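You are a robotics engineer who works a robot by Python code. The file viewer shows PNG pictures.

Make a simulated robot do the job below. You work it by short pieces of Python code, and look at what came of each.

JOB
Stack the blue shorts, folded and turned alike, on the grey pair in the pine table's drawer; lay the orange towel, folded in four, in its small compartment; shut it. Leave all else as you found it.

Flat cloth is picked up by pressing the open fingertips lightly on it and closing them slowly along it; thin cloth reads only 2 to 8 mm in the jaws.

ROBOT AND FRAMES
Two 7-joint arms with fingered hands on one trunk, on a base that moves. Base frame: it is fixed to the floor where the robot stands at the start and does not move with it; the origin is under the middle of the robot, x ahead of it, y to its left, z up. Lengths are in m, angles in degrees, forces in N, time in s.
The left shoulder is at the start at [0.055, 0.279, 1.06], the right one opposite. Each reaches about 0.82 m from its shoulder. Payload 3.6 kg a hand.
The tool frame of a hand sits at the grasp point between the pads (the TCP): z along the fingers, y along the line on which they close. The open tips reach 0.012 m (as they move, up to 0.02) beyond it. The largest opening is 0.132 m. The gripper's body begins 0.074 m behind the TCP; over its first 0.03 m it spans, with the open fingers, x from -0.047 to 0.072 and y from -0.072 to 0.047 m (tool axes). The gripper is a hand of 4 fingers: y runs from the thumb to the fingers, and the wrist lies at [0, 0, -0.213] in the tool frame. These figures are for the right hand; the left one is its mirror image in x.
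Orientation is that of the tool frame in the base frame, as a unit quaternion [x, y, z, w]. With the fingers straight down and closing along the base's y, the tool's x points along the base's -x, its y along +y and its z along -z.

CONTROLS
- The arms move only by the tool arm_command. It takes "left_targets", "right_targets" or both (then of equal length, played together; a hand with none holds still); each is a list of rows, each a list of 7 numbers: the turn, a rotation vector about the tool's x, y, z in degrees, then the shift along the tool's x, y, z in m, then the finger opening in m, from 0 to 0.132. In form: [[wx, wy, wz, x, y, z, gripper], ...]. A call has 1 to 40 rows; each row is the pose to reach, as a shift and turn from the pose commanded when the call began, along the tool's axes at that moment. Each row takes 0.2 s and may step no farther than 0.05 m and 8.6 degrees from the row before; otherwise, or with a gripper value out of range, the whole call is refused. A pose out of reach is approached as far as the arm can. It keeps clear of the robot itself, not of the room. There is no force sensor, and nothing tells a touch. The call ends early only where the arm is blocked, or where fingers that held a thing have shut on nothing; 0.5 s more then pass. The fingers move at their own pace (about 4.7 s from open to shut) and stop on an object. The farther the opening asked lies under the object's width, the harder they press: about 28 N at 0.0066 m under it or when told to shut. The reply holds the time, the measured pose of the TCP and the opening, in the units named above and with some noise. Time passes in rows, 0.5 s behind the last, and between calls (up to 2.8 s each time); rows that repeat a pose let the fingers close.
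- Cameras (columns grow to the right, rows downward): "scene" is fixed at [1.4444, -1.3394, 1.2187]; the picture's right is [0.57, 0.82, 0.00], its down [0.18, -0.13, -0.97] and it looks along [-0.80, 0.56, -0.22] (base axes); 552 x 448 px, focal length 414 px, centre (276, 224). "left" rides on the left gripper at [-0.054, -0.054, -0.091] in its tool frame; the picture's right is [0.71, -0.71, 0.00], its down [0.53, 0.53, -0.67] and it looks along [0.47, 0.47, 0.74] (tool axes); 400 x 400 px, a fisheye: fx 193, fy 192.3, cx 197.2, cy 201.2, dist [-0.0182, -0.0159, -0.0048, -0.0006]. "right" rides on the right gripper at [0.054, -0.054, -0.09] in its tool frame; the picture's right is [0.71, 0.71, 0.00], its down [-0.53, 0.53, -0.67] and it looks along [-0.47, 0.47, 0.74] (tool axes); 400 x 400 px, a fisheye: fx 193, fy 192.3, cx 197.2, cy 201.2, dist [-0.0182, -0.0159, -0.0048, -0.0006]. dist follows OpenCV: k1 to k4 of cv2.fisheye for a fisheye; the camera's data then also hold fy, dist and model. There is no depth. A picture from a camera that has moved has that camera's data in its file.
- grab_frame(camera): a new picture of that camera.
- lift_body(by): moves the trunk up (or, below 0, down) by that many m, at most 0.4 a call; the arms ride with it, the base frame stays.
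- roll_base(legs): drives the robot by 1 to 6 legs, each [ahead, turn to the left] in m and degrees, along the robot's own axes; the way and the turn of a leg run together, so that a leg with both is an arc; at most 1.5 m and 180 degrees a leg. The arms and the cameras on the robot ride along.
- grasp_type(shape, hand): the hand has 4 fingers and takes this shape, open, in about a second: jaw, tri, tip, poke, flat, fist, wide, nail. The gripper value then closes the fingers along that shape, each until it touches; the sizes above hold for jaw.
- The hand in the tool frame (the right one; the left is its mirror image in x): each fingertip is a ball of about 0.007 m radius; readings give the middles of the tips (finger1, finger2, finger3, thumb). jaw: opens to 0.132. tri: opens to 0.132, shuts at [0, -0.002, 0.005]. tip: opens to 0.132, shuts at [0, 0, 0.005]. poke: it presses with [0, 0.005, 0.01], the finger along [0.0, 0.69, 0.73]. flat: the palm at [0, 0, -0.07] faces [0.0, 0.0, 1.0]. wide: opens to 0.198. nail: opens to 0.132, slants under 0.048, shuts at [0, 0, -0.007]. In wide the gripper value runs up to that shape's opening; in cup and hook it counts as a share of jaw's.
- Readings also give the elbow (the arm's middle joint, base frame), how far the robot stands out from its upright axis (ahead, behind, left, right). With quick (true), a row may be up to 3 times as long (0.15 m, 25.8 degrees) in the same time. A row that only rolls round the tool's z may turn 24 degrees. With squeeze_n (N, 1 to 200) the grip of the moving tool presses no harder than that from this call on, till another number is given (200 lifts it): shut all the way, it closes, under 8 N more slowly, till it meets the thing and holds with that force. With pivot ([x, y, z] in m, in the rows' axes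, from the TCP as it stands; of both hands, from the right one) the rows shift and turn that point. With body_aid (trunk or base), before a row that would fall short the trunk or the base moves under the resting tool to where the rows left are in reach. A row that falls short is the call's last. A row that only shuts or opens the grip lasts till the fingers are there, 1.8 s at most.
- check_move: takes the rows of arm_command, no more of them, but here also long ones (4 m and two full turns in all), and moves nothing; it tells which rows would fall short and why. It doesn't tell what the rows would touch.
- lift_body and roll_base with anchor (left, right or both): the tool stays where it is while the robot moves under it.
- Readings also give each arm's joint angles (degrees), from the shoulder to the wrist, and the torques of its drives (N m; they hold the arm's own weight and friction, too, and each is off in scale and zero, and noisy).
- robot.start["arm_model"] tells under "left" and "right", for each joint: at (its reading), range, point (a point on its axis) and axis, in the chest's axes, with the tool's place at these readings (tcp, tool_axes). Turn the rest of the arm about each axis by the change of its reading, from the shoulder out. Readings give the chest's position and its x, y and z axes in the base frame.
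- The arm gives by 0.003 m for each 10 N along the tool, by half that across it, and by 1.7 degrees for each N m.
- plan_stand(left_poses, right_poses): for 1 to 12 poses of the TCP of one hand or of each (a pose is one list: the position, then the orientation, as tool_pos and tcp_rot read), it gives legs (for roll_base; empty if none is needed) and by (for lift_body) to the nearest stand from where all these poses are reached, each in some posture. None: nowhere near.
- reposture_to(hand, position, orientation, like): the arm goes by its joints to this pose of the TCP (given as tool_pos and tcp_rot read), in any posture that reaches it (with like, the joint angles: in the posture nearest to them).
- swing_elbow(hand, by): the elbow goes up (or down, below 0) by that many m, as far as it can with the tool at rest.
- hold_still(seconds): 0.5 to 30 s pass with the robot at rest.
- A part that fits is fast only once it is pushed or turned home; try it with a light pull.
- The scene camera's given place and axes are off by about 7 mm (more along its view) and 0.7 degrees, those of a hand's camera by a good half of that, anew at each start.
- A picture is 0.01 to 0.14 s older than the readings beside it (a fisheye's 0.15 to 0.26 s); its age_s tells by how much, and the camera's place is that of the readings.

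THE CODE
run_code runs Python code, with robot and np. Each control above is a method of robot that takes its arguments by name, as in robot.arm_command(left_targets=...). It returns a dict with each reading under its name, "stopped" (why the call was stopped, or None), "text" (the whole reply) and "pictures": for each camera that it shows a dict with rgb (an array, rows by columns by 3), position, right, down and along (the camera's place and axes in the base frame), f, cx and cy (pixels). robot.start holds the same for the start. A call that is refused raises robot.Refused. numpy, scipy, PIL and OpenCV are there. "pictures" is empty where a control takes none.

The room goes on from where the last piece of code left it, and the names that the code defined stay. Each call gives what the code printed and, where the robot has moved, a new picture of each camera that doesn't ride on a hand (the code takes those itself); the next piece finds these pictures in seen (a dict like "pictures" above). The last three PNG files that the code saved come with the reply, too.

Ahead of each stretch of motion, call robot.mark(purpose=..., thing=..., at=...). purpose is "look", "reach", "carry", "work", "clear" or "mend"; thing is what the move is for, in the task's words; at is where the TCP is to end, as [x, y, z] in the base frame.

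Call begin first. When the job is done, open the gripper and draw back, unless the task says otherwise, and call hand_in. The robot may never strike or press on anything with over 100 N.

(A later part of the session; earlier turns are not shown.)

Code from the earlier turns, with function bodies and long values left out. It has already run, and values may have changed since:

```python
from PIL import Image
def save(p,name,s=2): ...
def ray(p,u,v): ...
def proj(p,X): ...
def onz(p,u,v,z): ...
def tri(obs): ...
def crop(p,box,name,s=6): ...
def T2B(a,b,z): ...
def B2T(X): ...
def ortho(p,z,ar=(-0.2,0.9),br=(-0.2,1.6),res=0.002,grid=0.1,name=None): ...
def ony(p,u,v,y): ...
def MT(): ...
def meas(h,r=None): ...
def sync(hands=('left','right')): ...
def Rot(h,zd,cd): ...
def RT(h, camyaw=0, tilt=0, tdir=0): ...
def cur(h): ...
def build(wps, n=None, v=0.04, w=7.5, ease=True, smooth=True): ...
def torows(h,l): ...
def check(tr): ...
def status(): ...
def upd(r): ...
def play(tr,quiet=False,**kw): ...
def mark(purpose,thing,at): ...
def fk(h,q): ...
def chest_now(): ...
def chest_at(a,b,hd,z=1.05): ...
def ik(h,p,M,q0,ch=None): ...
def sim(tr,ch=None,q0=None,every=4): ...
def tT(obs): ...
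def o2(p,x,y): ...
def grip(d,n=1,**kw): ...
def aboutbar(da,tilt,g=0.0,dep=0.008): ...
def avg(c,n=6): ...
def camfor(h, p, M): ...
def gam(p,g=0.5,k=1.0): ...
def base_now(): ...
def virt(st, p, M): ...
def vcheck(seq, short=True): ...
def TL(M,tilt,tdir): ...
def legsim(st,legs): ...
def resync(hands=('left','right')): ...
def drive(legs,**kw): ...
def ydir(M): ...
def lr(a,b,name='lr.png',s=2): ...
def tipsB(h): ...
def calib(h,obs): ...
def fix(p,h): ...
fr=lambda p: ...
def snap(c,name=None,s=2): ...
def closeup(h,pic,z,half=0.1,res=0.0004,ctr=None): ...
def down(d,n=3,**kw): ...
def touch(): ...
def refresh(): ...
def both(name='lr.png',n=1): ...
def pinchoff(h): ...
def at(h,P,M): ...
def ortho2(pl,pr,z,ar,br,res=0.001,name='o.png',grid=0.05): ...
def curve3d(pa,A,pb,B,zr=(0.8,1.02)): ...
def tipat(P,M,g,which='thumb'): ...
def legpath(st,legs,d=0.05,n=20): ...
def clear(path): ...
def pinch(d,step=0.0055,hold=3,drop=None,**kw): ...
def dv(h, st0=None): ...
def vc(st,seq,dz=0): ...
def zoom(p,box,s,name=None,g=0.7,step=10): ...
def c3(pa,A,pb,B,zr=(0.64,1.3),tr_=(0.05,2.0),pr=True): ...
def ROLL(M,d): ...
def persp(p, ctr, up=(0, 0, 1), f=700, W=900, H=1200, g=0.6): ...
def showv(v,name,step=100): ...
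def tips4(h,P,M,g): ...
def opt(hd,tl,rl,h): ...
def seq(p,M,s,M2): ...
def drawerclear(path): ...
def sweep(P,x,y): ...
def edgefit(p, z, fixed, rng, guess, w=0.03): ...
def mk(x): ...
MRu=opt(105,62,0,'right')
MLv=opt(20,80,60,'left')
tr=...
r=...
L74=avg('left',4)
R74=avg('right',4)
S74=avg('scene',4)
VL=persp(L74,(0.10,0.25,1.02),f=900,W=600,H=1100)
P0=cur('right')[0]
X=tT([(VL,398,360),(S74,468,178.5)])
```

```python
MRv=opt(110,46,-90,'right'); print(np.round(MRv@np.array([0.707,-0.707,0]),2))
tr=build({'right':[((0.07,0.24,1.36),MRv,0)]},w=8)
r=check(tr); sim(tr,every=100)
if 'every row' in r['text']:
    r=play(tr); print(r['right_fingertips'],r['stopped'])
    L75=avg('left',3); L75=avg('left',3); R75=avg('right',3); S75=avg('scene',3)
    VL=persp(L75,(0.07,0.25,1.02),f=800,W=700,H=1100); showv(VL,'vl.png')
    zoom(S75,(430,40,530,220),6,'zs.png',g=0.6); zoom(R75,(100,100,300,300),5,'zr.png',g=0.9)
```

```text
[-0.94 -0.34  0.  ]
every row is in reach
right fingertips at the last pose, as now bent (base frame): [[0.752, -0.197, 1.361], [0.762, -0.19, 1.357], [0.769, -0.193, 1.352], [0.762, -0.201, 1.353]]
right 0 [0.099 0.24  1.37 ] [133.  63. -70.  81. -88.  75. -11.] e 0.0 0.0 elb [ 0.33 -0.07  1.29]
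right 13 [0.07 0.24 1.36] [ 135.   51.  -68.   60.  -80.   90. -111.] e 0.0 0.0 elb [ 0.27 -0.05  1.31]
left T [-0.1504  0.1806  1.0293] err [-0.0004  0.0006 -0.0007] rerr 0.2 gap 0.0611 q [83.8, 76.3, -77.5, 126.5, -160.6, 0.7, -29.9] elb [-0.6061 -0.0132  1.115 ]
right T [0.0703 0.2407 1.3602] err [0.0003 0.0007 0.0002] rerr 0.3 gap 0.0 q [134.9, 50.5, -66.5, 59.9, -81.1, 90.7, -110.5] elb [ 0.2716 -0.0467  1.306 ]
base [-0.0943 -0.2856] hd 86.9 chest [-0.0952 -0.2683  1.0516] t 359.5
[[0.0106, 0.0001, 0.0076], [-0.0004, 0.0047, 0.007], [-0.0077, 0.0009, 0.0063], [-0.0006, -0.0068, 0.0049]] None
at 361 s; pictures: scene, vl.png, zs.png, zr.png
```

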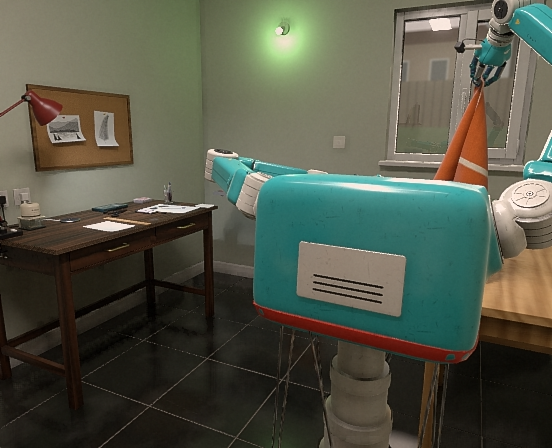

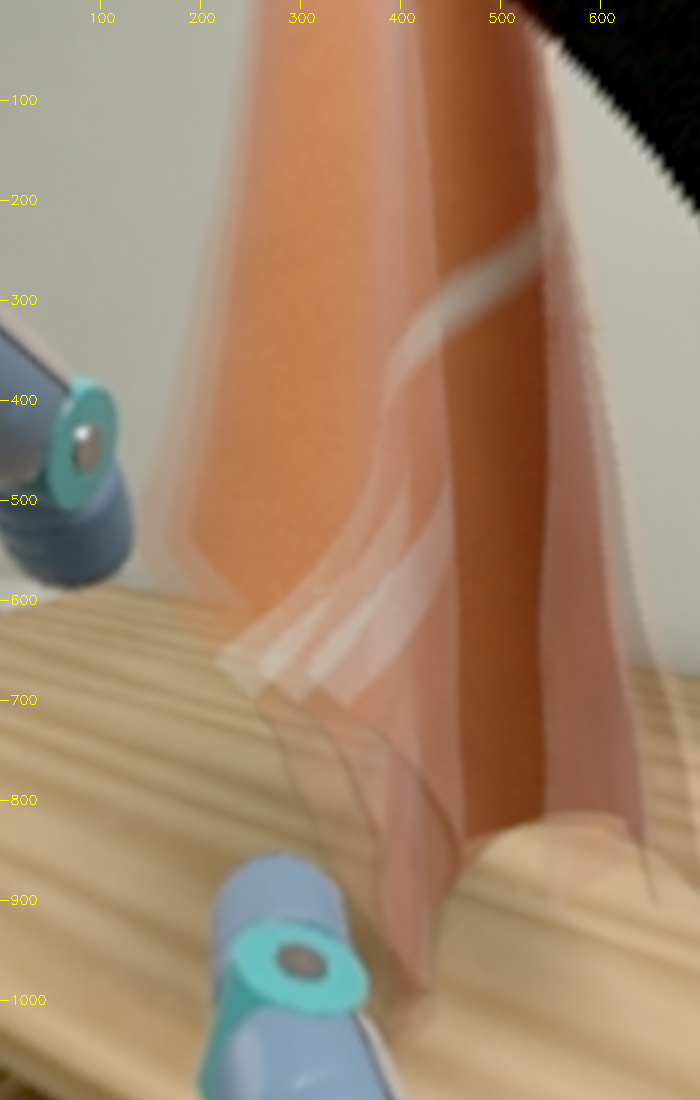

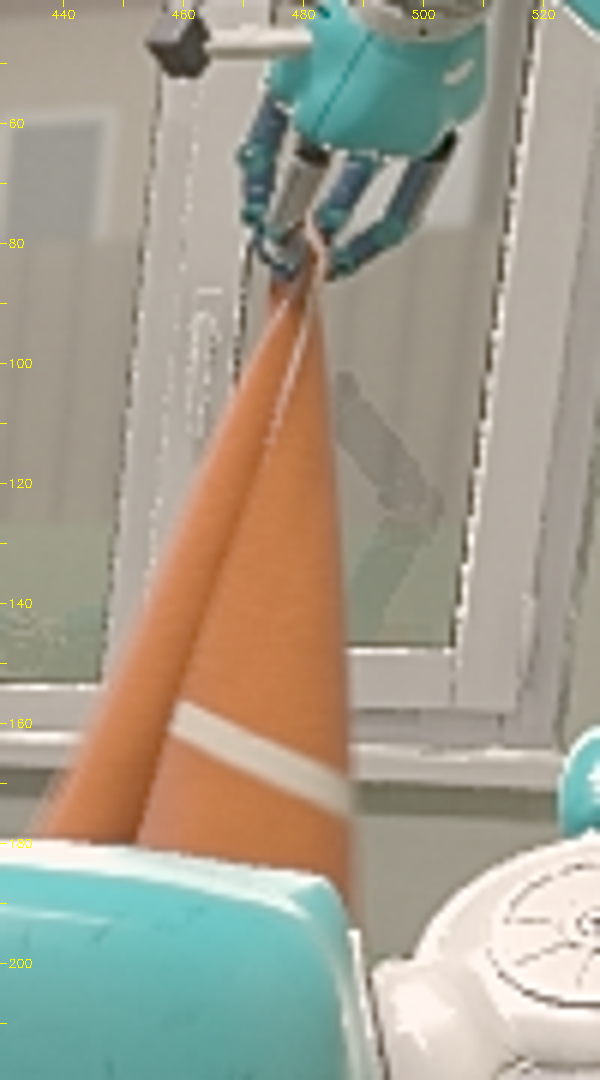

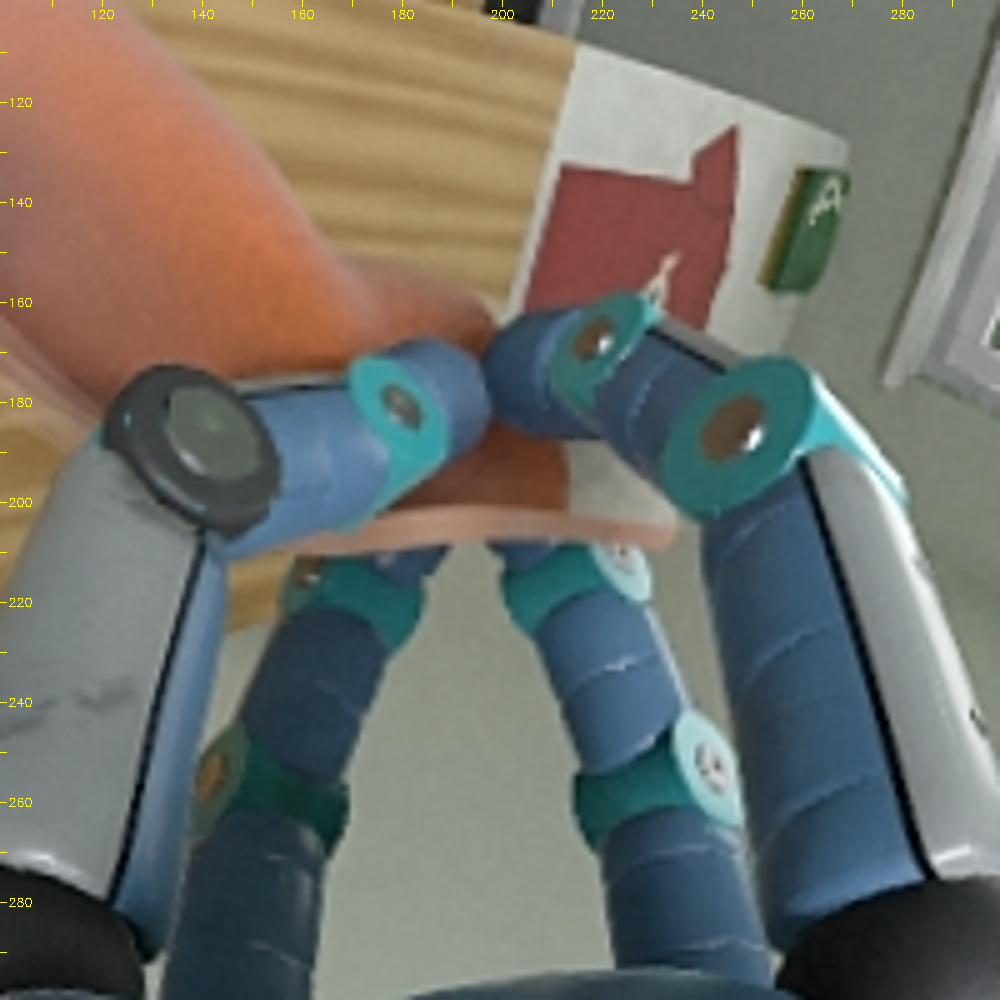

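```python
ps=[snap('left') for _ in range(6)]
ims=[persp(p,(0.07,0.25,1.0),f=560,W=460,H=760)['rgb'] for p in (ps[0],ps[2],ps[5])]
Image.fromarray(np.hstack(ims)).save('vl.png')
```

```text
at 364 s; pictures: vl.png
```

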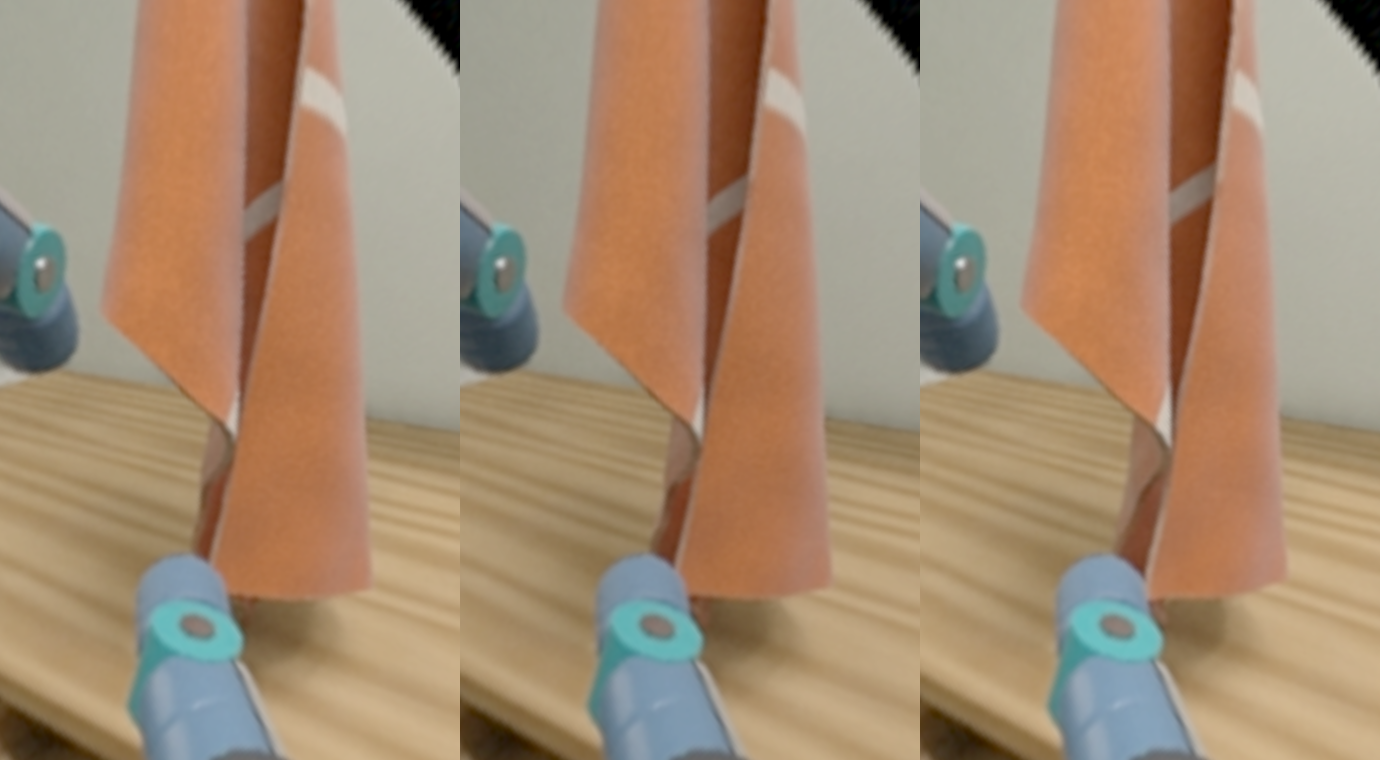

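```python
L76=avg('left',3); R76=avg('right',3); S76=avg('scene',2); lr(L76,R76,'lr.png')
VL=persp(L76,(0.07,0.25,1.0),f=700,W=600,H=1000); showv(VL,'vl.png')
VR=persp(R76,(0.05,0.24,0.9),up=(0,1,0),f=900,W=800,H=800); showv(VR,'vr.png')
print(B2T(R76['position']))
```

```text
[0.0241 0.1568 1.4225]
at 366 s; pictures: lr.png, vl.png, vr.png
```

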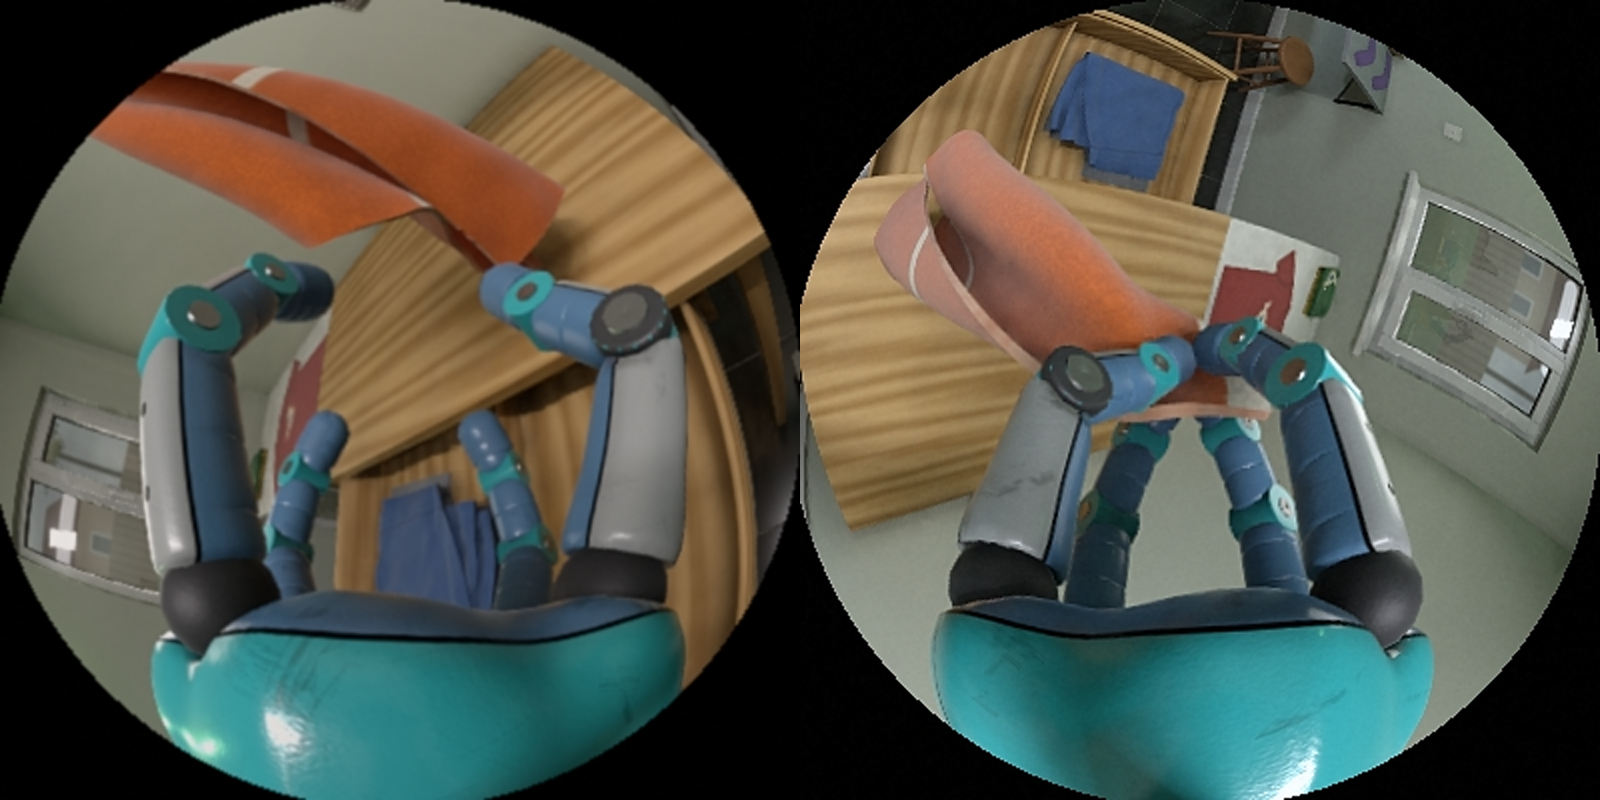

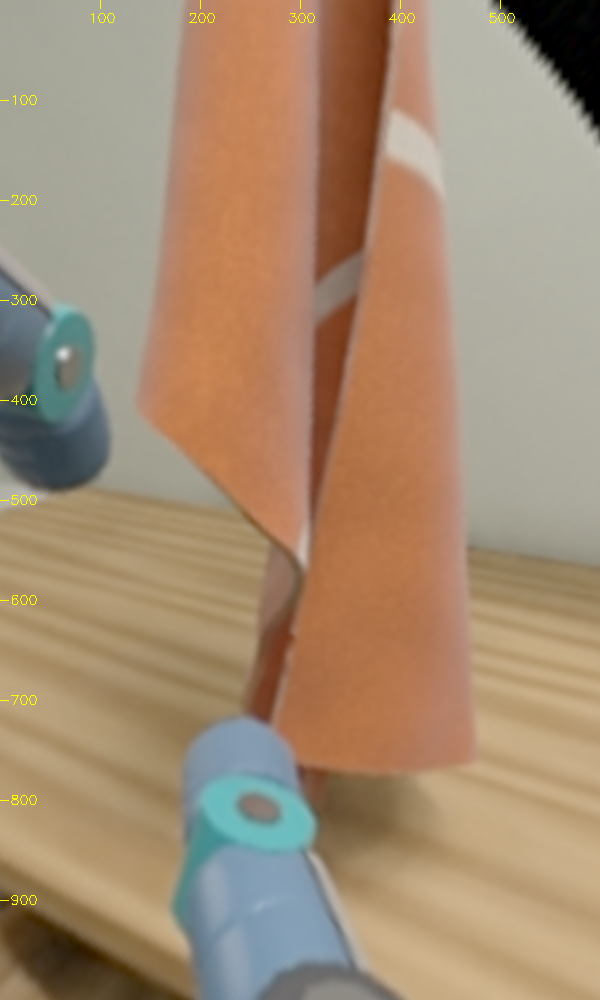

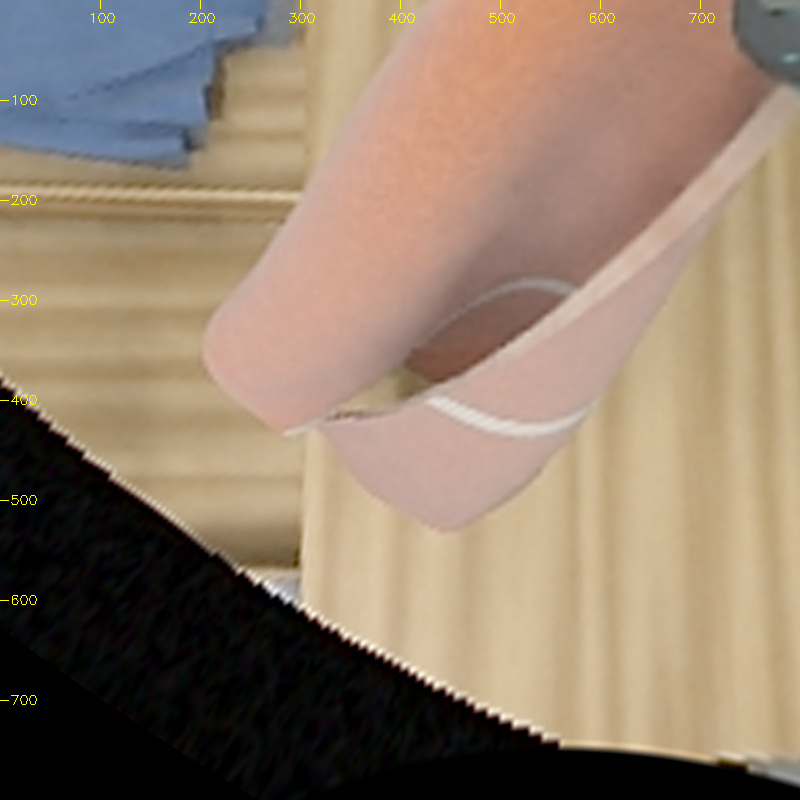

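```python
P0=cur('right')[0]
print('bottom edge'); c3(VL,[(295,766),(350,771),(420,770),(477,760)],VR,[(322,427),(350,470),(400,510),(445,530),(490,515),(540,475)],tr_=(0.12,0.5))
print('side edge'); E=c3(VL,[(387,130),(362,280),(335,440),(310,570),(290,670),(277,730)],VR,[(600,290),(500,360),(430,400),(390,412),(350,417),(322,425)],tr_=(0.12,0.5)); print(np.linalg.norm(E-P0,axis=1))
print('pleat'); X=tT([(VL,302,560),(VR,285,433)]); print(np.linalg.norm(X-P0)); X=tT([(VL,138,405),(VR,205,345)]); print(np.linalg.norm(X-P0))
X=tT([(VL,272,762),(VR,322,427)]); print(np.linalg.norm(X-P0))
```

```text
bottom edge
(295, 766) [0.008 0.218 0.909] res 0.1
(350, 771) [0.02  0.2   0.905] res 0.4
(420, 770) [0.046 0.179 0.897] res 0.5
(477, 760) [0.078 0.163 0.888] res 2.7
side edge
(387, 130) [0.036 0.198 1.142] res 0.1
(362, 280) [0.031 0.204 1.094] res 0.2
(335, 440) [0.026 0.211 1.037] res 0.2
(310, 570) [0.014 0.215 0.99 ] res 0.1
(290, 670) [0.173 0.315 0.849] res 0.2
(277, 730) [0.004 0.224 0.925] res 4.9
[0.2247 0.2714 0.3269 0.3754 0.5262 0.4401]
pleat
[-0.0086  0.207   1.002 ] [[np.float64(-2.4), np.float64(-0.4)], [np.float64(0.7), np.float64(1.6)]]
0.3680479804634154
[-0.0409  0.2407  1.0544] [[np.float64(11.9), np.float64(2.9)], [np.float64(-5.6), np.float64(-6.8)]]
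0.325137512293861
[0.004  0.2241 0.9107] [[np.float64(4.9), np.float64(0.7)], [np.float64(-1.5), np.float64(-3.1)]]
0.454434426348554
at 366 s; pictures: none, as the robot has not moved
```

```python
MRw=opt(138,46,-90,'right'); MLc=opt(-12,86,-90,'left'); print(np.round(MLc@np.array([-0.707,-0.707,0]),2))
tr=build({'right':[((0.07,0.23,1.36),opt(130,46,-90,'right'),0),((0.07,0.225,1.36),MRw,0)],'left':[((-0.11,0.185,0.97),opt(2,84,-25,'left'),0.055),((-0.055,0.195,0.925),MLc,0.05)]},w=8.2)
r=check(tr); sim(tr,every=5)
```

```text
[0.21 0.98 0.  ]
every row is in reach
left fingertips at the last pose, as now bent (base frame): [[0.675, -0.275, 0.899], [0.692, -0.324, 0.898], [0.695, -0.323, 0.951], [0.679, -0.273, 0.951]]
right fingertips at the last pose, as now bent (base frame): [[0.761, -0.216, 1.36], [0.766, -0.206, 1.357], [0.773, -0.205, 1.351], [0.772, -0.215, 1.353]]
right 0 [0.07 0.24 1.36] [ 134.   51.  -66.   60.  -81.   91. -111.] e 0.0 0.0 elb [ 0.27 -0.05  1.3 ]
right 5 [0.07  0.234 1.36 ] [ 132.   52.  -63.   59.  -76.   90. -120.] e 0.0 0.0 elb [ 0.28 -0.04  1.3 ]
right 10 [0.07 0.23 1.36] [ 130.   52.  -60.   56.  -72.   91. -130.] e 0.0 0.0 elb [ 0.29 -0.04  1.29]
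right 15 [0.07  0.227 1.36 ] [ 129.   52.  -58.   54.  -70.   92. -136.] e 0.0 0.0 elb [ 0.29 -0.03  1.29]
right 19 [0.07  0.225 1.36 ] [ 129.   52.  -57.   53.  -68.   93. -139.] e 0.0 0.0 elb [ 0.29 -0.03  1.29]
left 0 [-0.149  0.18   1.028] [  84.   76.  -79.  126. -159.   -0.  -28.] e 0.0 0.0 elb [-0.6  -0.01  1.12]
left 5 [-0.134  0.182  1.   ] [  94.   71.  -94.  118. -145.  -15.   -5.] e 0.0 0.0 elb [-0.58  0.01  1.13]
left 10 [-0.111  0.185  0.971] [  95.   62. -103.  108. -135.  -30.   22.] e 0.0 0.0 elb [-0.54  0.04  1.12]
left 15 [-0.08   0.19   0.943] [ 101.   49. -115.   95. -133.  -45.   62.] e 0.0 0.0 elb [-0.48  0.07  1.13]
left 19 [-0.055  0.195  0.925] [ 101.   40. -120.   84. -130.  -55.   87.] e 0.0 0.0 elb [-0.43  0.09  1.12]
at 366 s; pictures: scene
```

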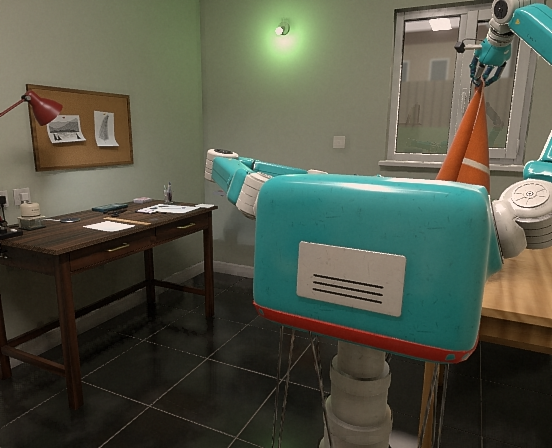

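```python
mark('reach','orange towel (second corner)',(0.03,0.175,0.925))
r=play(tr); print(r['right_fingertips'],r['stopped'])
ps=[snap('left') for _ in range(5)]
L77,R77=both(n=1)
```

```text
left T [-0.0548  0.1957  0.9239] err [ 0.0002  0.0007 -0.0011] rerr 0.4 gap 0.0498 q [103.1, 38.6, -123.9, 84.6, -125.9, -57.6, 84.8] elb [-0.4247  0.0895  1.128 ]
right T [0.0699 0.2258 1.3592] err [-0.0001  0.0008 -0.0008] rerr 0.2 gap 0.0 q [128.8, 51.4, -56.7, 52.9, -68.5, 93.1, -139.1] elb [ 0.285  -0.0327  1.286 ]
base [-0.0943 -0.2856] hd 86.9 chest [-0.095  -0.2681  1.0518] t 370.7
[[0.0106, 0.0001, 0.0076], [0.0006, 0.0048, 0.0065], [-0.0077, 0.0009, 0.0063], [-0.0007, -0.0084, 0.0059]] None
at 371 s; pictures: scene, lr.png
```

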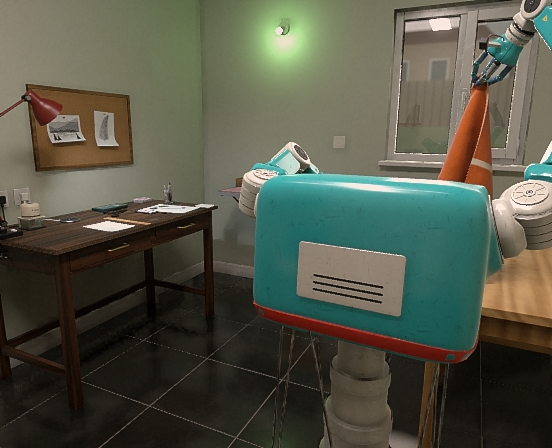

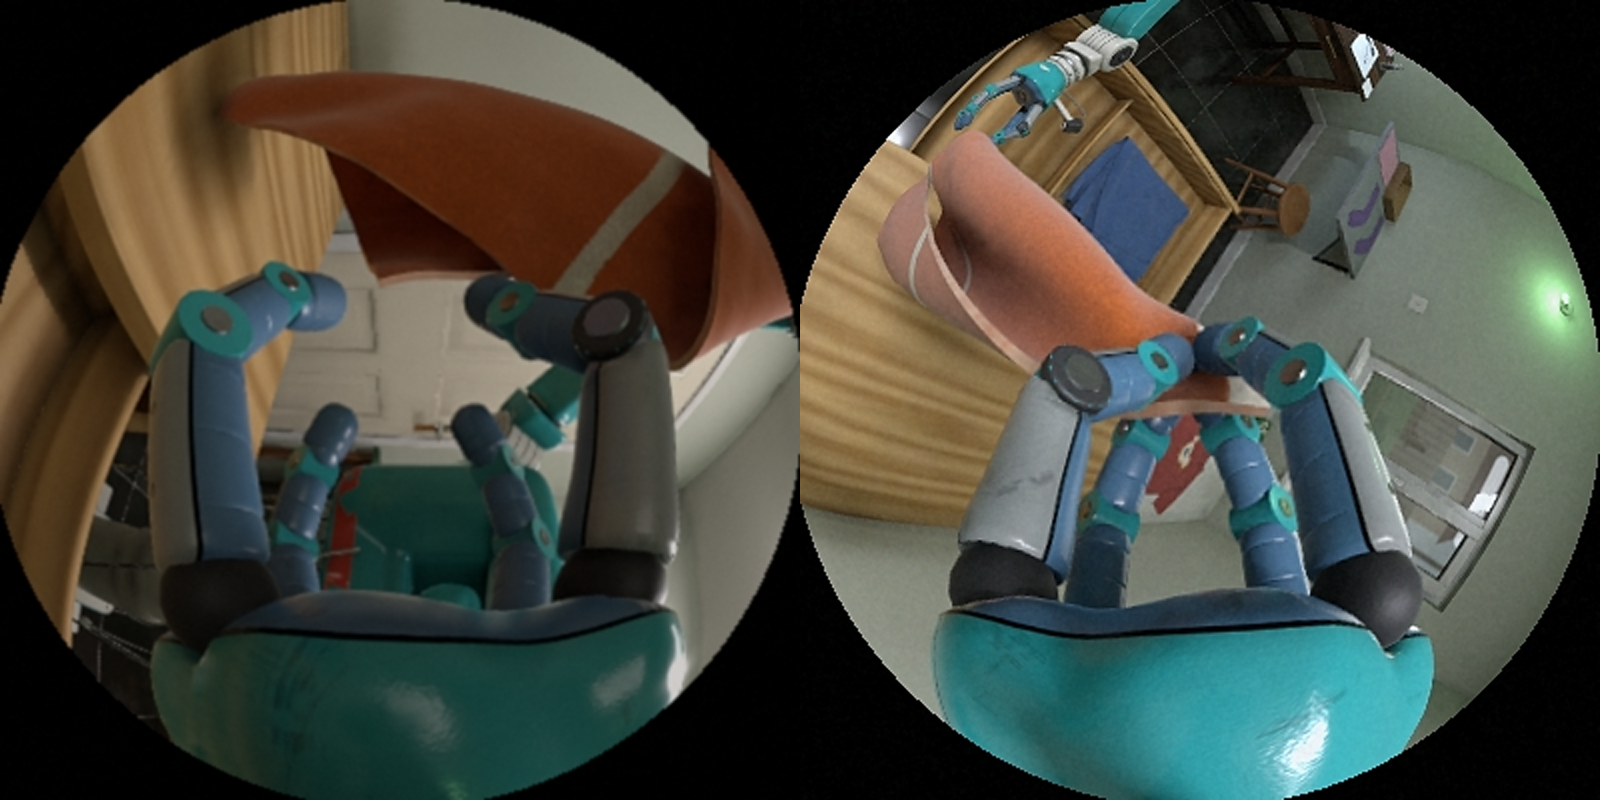

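```python
ps=[snap('left') for _ in range(4)]
L78=avg('left',2); R78=avg('right',3)
zoom(L78,(100,20,330,200),5,'zl.png',g=0.6); zoom(R78,(30,45,110,150),10,'zr.png',g=0.8)
for p in ps:
    im=p['rgb'][125:150,175:215].astype(int); m=(im[...,0]>1.45*im[...,2])&(im[...,0]>1.3*im[...,1]); ys,xs=np.nonzero(m); print(ys.max()+125,xs[ys>=ys.max()-1].min()+175,end=' | ')
```

```text
141 190 | 140 189 | 140 189 | 141 190 |
at 371 s; pictures: zl.png, zr.png
```

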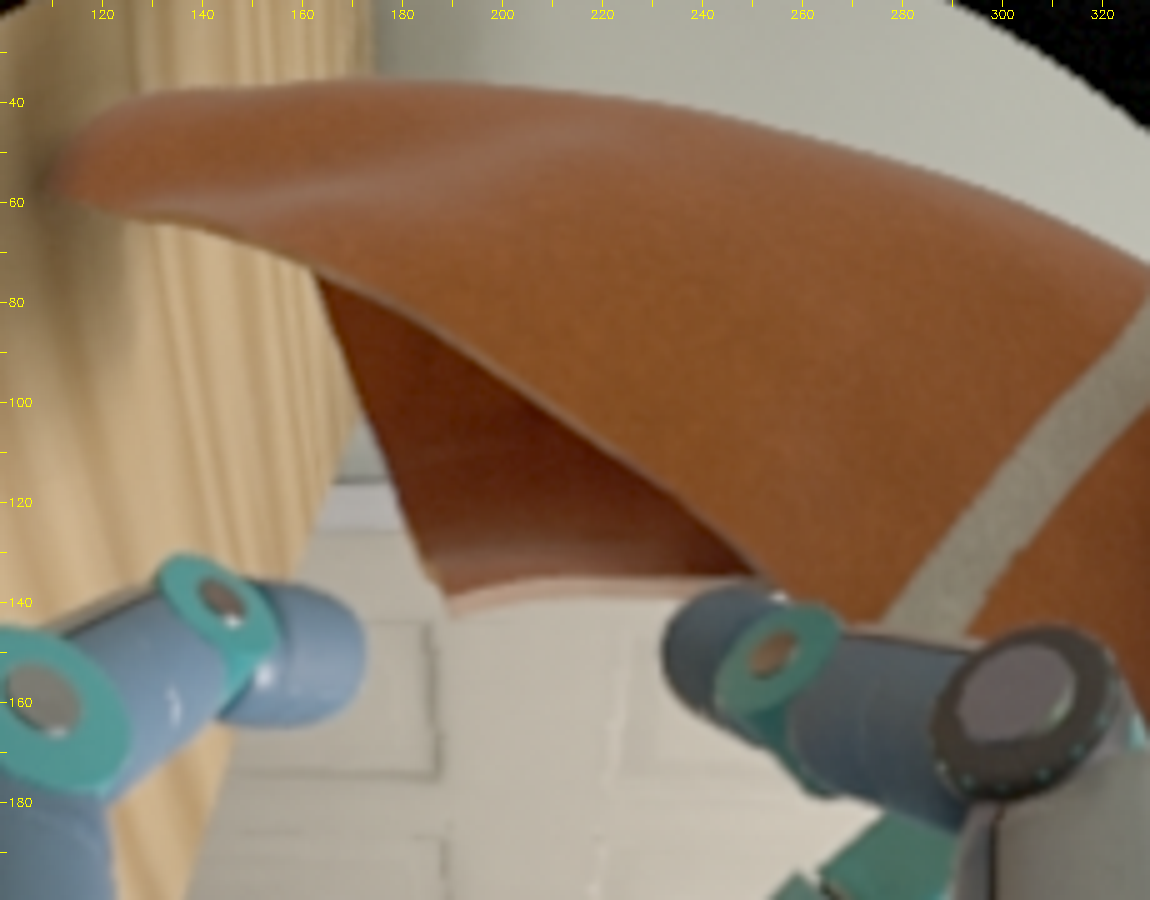

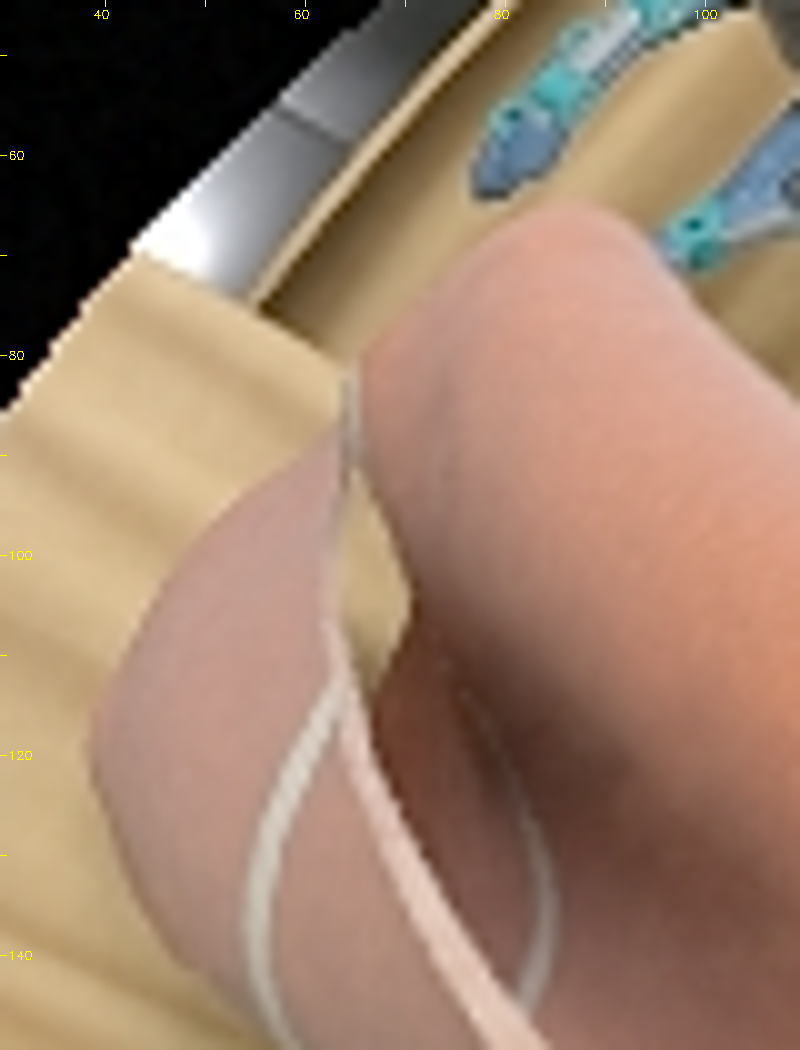

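```python
Xc=tT([(L78,189.5,141.5),(R78,64,86.5)])
print('end edge'); c3(L78,[(184,130),(176,110),(168,88),(163,75)],R78,[(64,86.5),(54,93),(47,101),(41,112),(38.5,119)],tr_=(0.1,0.35))
print('side edge'); c3(L78,[(200,139),(215,137),(240,137)],R78,[(64,86.5),(64,95),(62.5,105),(63.5,113)],tr_=(0.1,0.35))
print('other layer'); c3(L78,[(200,94),(225,112),(250,133)],R78,[(65,82),(65,90),(70,100),(70.5,106)],tr_=(0.1,0.35))
print(proj(R78,tipsB('left')[0]),proj(R78,tipsB('left')[1]),proj(R78,tipsB('left')[2]),proj(R78,tipsB('left')[3]))
```

```text
[0.0133 0.1787 0.9095] [[np.float64(-0.1), np.float64(1.1)], [np.float64(0.1), np.float64(0.3)]]
end edge
(184, 130) [0.066 0.159 0.897] res 0.0
(176, 110) [0.11  0.164 0.88 ] res 0.0
(168, 88) [0.12  0.195 0.87 ] res 9.1
(163, 75) [0.123 0.214 0.865] res 14.7
side edge
(200, 139) [0.017 0.18  0.919] res 0.0
(215, 137) [0.021 0.181 0.932] res 0.0
(240, 137) [0.025 0.18  0.955] res 0.0
other layer
(200, 94) [0.036 0.217 0.918] res 0.1
(225, 112) [0.031 0.202 0.94 ] res 0.0
(250, 133) [0.026 0.184 0.964] res 0.1
[87.7163 74.5934] [78.9486 63.993 ] [82.3039 61.8869] [91.5482 73.9011]
at 371 s; pictures: none, as the robot has not moved
```

```python
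MLc2=opt(-15,88,-90,'left')
tr=build({'left':[((-0.01,0.184,0.921),MLc2,0.029),((0.029,0.175,0.9205),MLc2,0.029)]},v=0.015)
r=check(tr); r=play(tr); print(r['stopped'])
L79,R79=both(n=1); L79,R79=both(n=2); zoom(L79,(110,90,290,250),6,'zl.png',g=0.6);
```

```text
every row is in reach
left fingertips at the last pose, as now bent (base frame): [[0.761, -0.252, 0.897], [0.773, -0.295, 0.897], [0.775, -0.295, 0.943], [0.763, -0.251, 0.943]]
left T [0.0289 0.1756 0.9202] err [-0.0001  0.0006 -0.0003] rerr 0.3 gap 0.0293 q [101.6, 27.3, -118.7, 78.1, -123.1, -54.2, 84.7] elb [-0.3663  0.0981  1.106 ]
right T [0.07   0.2258 1.3592] err [ 0.      0.0008 -0.0008] rerr 0.2 gap 0.0 q [128.8, 51.4, -56.7, 52.9, -68.5, 93.1, -139.1] elb [ 0.2848 -0.0326  1.287 ]
base [-0.0943 -0.2856] hd 86.9 chest [-0.095  -0.2682  1.0518] t 372.8
None
at 373 s; pictures: scene, lr.png, zl.png
```

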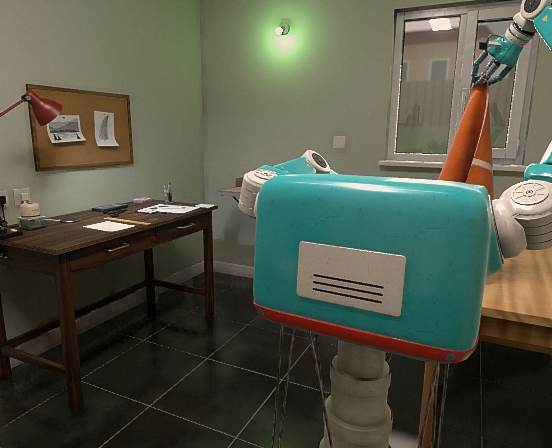

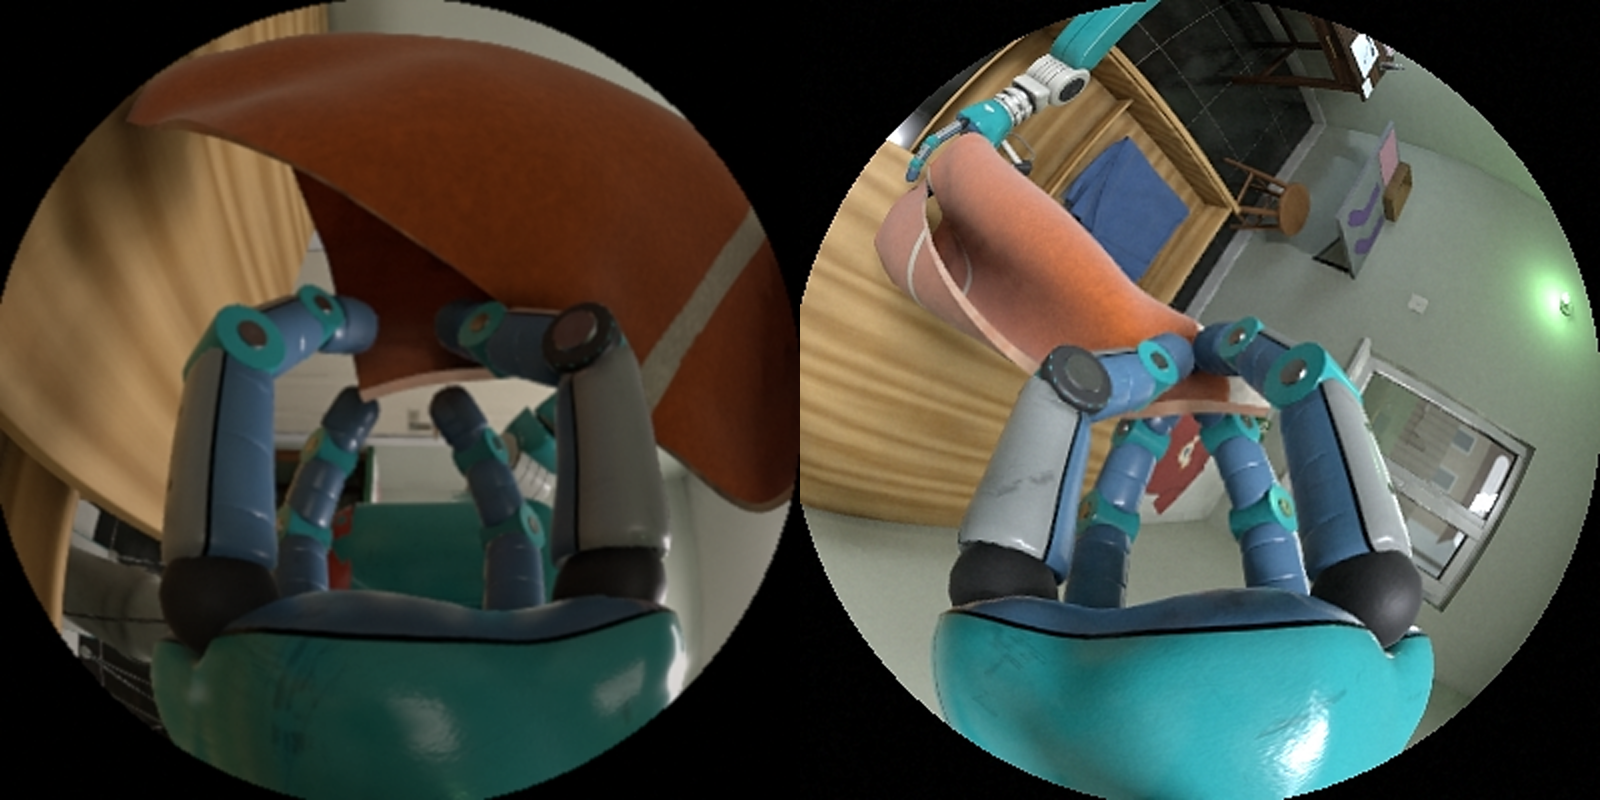

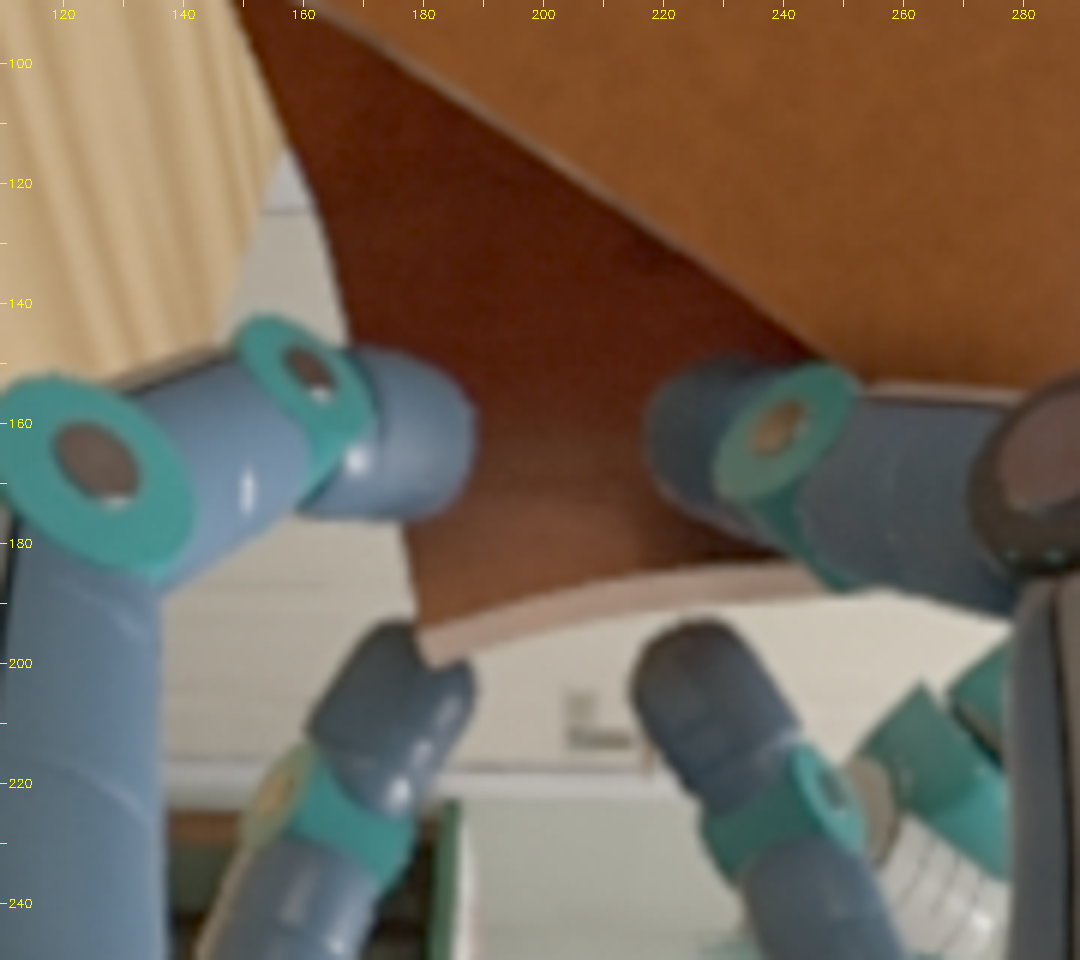

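```python
l=[(np.array(p),MLc2,g) for p,g in [((0.034,0.174,0.9215),0.026),((0.039,0.173,0.9225),0.02),((0.041,0.1725,0.923),0.014),((0.041,0.1725,0.923),0),((0.041,0.1725,0.923),0),((0.041,0.1725,0.923),0)]]
r=play({'left':l},squeeze_n=25); print(r['left_fingertips'],r['stopped'])
L80,R80=both(n=1); L80,R80=both(n=2)
print(np.linalg.norm(cur('left')[0]-cur('right')[0]))
```

```text
left T [0.0412 0.1731 0.9224] err [ 0.0002  0.0006 -0.0006] rerr 0.3 gap 0.0166 q [101.9, 25.9, -118.0, 77.4, -122.5, -53.1, 84.9] elb [-0.3582  0.0979  1.1049]
right T [0.0699 0.2258 1.3592] err [-0.0001  0.0008 -0.0008] rerr 0.2 gap 0.0 q [128.8, 51.4, -56.7, 52.9, -68.5, 93.1, -139.1] elb [ 0.2848 -0.0326  1.286 ]
base [-0.0943 -0.2856] hd 86.9 chest [-0.095  -0.2682  1.0518] t 374.7
[[-0.0083, 0.0004, 0.0023], [0.0, 0.0087, 0.0024], [0.009, 0.0003, 0.0026], [-0.0008, -0.01, 0.0033]] None
0.441096644738996
at 376 s; pictures: scene, lr.png
```

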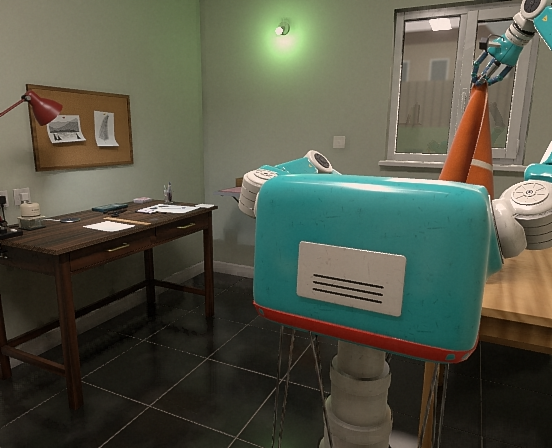

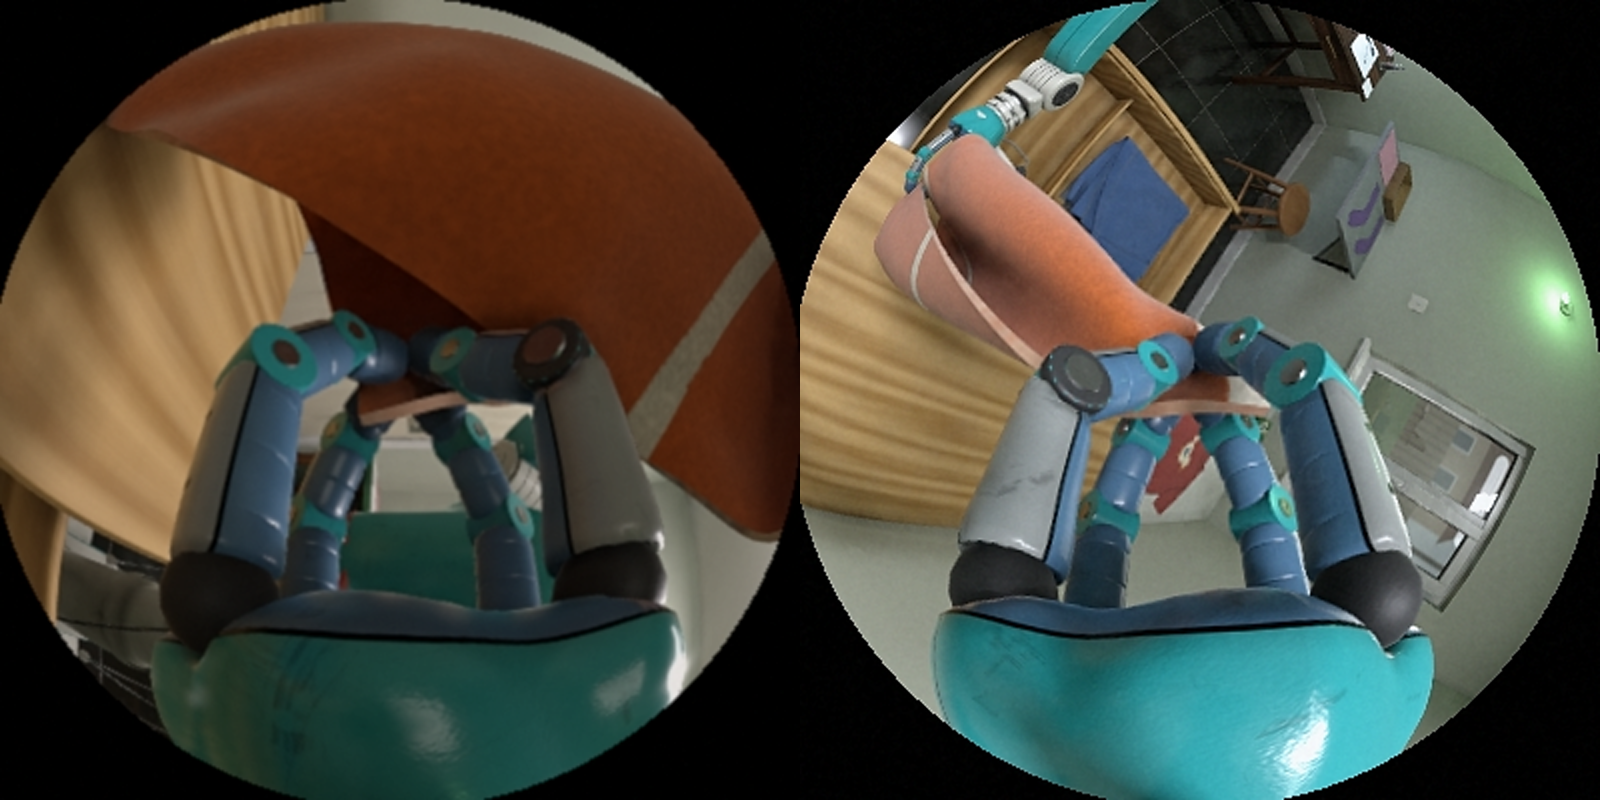

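```python
def HT(h,camyaw,tilt,tdir): return RT(h,camyaw,tilt,tdir)
MRs1=RT('right',92,27,105); MLs1=RT('left',88,30,62)
WR=[((0.19,0.21,1.335),opt(125,40,-62,'right'),0),((0.32,0.19,1.275),opt(110,32,-32,'right'),0),((0.40,0.175,1.175),MRs1,0)]
WL=[((0.015,0.172,0.945),opt(0,72,-75,'left'),0),((-0.02,0.172,1.015),opt(25,50,-55,'left'),0),((-0.033,0.175,1.175),MLs1,0)]
tr=build({'left':WL,'right':WR},v=0.03)
r=check(tr); sim(tr,every=3)
print([round(float(np.linalg.norm(a[0]-b[0])),3) for a,b in zip(tr['left'],tr['right'])])
print([np.round(q[1]@np.array([-0.707,-0.707,0]),2) for q in WL])
```

```text
every row is in reach
left fingertips at the last pose, as now bent (base frame): [[0.702, -0.303, 1.174], [0.707, -0.312, 1.169], [0.718, -0.307, 1.172], [0.712, -0.296, 1.177]]
right fingertips at the last pose, as now bent (base frame): [[1.083, -0.073, 1.171], [1.085, -0.084, 1.167], [1.078, -0.091, 1.167], [1.073, -0.082, 1.172]]
left 0 [0.039 0.172 0.923] [ 103.   27. -118.   79. -122.  -52.   84.] e 0.0 0.0 elb [-0.36  0.1   1.11]
left 3 [0.026 0.172 0.933] [ 108.   33. -117.   91. -118.  -36.   74.] e 0.0 0.0 elb [-0.39  0.09  1.15]
left 6 [0.01  0.172 0.95 ] [ 113.   40. -113.  103. -112.  -17.   64.] e 0.0 0.0 elb [-0.42  0.08  1.18]
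left 9 [-0.009  0.172  0.982] [ 123.   45. -111.  110. -108.    2.   64.] e 0.0 0.0 elb [-0.42  0.05  1.24]
left 12 [-0.022  0.172  1.026] [ 135.   44. -112.  111.  -84.   17.   49.] e 0.0 0.0 elb [-0.41  0.01  1.29]
left 15 [-0.029  0.173  1.088] [ 140.   43. -104.  102.  -66.   41.   36.] e 0.0 0.0 elb [-0.4  -0.01  1.31]
left 18 [-0.033  0.175  1.163] [ 147.   37. -100.   84.  -56.   64.   28.] e 0.0 0.0 elb [-0.36 -0.03  1.33]
left 19 [-0.033  0.175  1.175] [ 147.   35. -100.   81.  -55.   68.   27.] e 0.0 0.0 elb [-0.35 -0.03  1.34]
right 0 [0.079 0.224 1.359] [ 128.   53.  -57.   54.  -69.   93. -136.] e 0.0 0.0 elb [ 0.29 -0.03  1.29]
right 3 [0.142 0.216 1.348] [ 128.   60.  -60.   59.  -69.   96. -119.] e 0.0 0.0 elb [ 0.33 -0.05  1.28]
right 6 [0.208 0.207 1.329] [ 127.   67.  -63.   62.  -70.   99. -103.] e 0.0 0.0 elb [ 0.36 -0.07  1.27]
right 9 [0.277 0.197 1.301] [126.  75. -66.  66. -71. 101. -87.] e 0.0 0.0 elb [ 0.39 -0.1   1.26]
right 12 [0.33  0.188 1.267] [123.  81. -69.  69. -72. 102. -71.] e 0.0 0.0 elb [ 0.41 -0.11  1.24]
right 15 [0.37  0.181 1.226] [119.  88. -71.  74. -72.  99. -53.] e 0.0 0.0 elb [ 0.44 -0.14  1.22]
right 18 [0.397 0.176 1.182] [115.  93. -74.  79. -71.  96. -36.] e 0.0 0.0 elb [ 0.45 -0.16  1.21]
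right 19 [0.4   0.175 1.175] [114.  93. -75.  80. -70.  95. -33.] e 0.0 0.0 elb [ 0.45 -0.16  1.2 ]
[0.441, 0.439, 0.436, 0.433, 0.431, 0.429, 0.429, 0.428, 0.428, 0.429, 0.429, 0.429, 0.427, 0.425, 0.423, 0.423, 0.424, 0.427, 0.431, 0.433]
[array([0.08, 0.97, 0.25]), array([-0.01,  0.9 ,  0.44]), array([-0.02,  0.89,  0.45])]
at 376 s; pictures: scene
```

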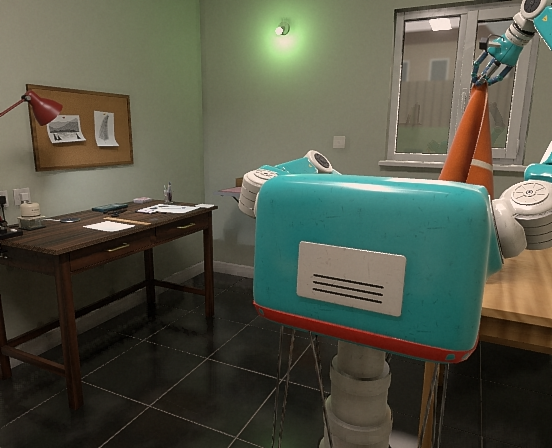

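```python
mark('work','orange towel (spread)',(0.40,0.175,1.175))
r=play(tr); print(r['left_fingertips'],r['right_fingertips'],r['stopped'])
L81,R81=both(n=2); L81,R81=both(n=2); S81=avg('scene',2); zoom(S81,(400,90,552,290),5,'zs.png',g=0.6);
```

```text
left T [-0.033   0.1754  1.174 ] err [ 0.      0.0004 -0.001 ] rerr 0.4 gap 0.0161 q [146.9, 35.6, -99.0, 80.4, -55.8, 68.7, 26.9] elb [-0.3481 -0.0326  1.3348]
right T [0.4007 0.1754 1.1742] err [ 0.0007  0.0004 -0.0008] rerr 0.2 gap 0.0 q [115.4, 93.4, -75.9, 79.7, -70.2, 94.9, -33.2] elb [ 0.4534 -0.1581  1.206 ]
base [-0.0943 -0.2856] hd 86.9 chest [-0.0949 -0.2684  1.0515] t 380.5
[[-0.0083, 0.0004, 0.0023], [0.0, 0.0087, 0.0024], [0.0085, -0.0002, 0.0025], [-0.0008, -0.01, 0.0033]] [[0.009, -0.0005, 0.006], [-0.0003, 0.0083, 0.0073], [-0.0062, 0.0002, 0.0038], [-0.0007, -0.0084, 0.0059]] None
at 382 s; pictures: scene, lr.png, zs.png
```

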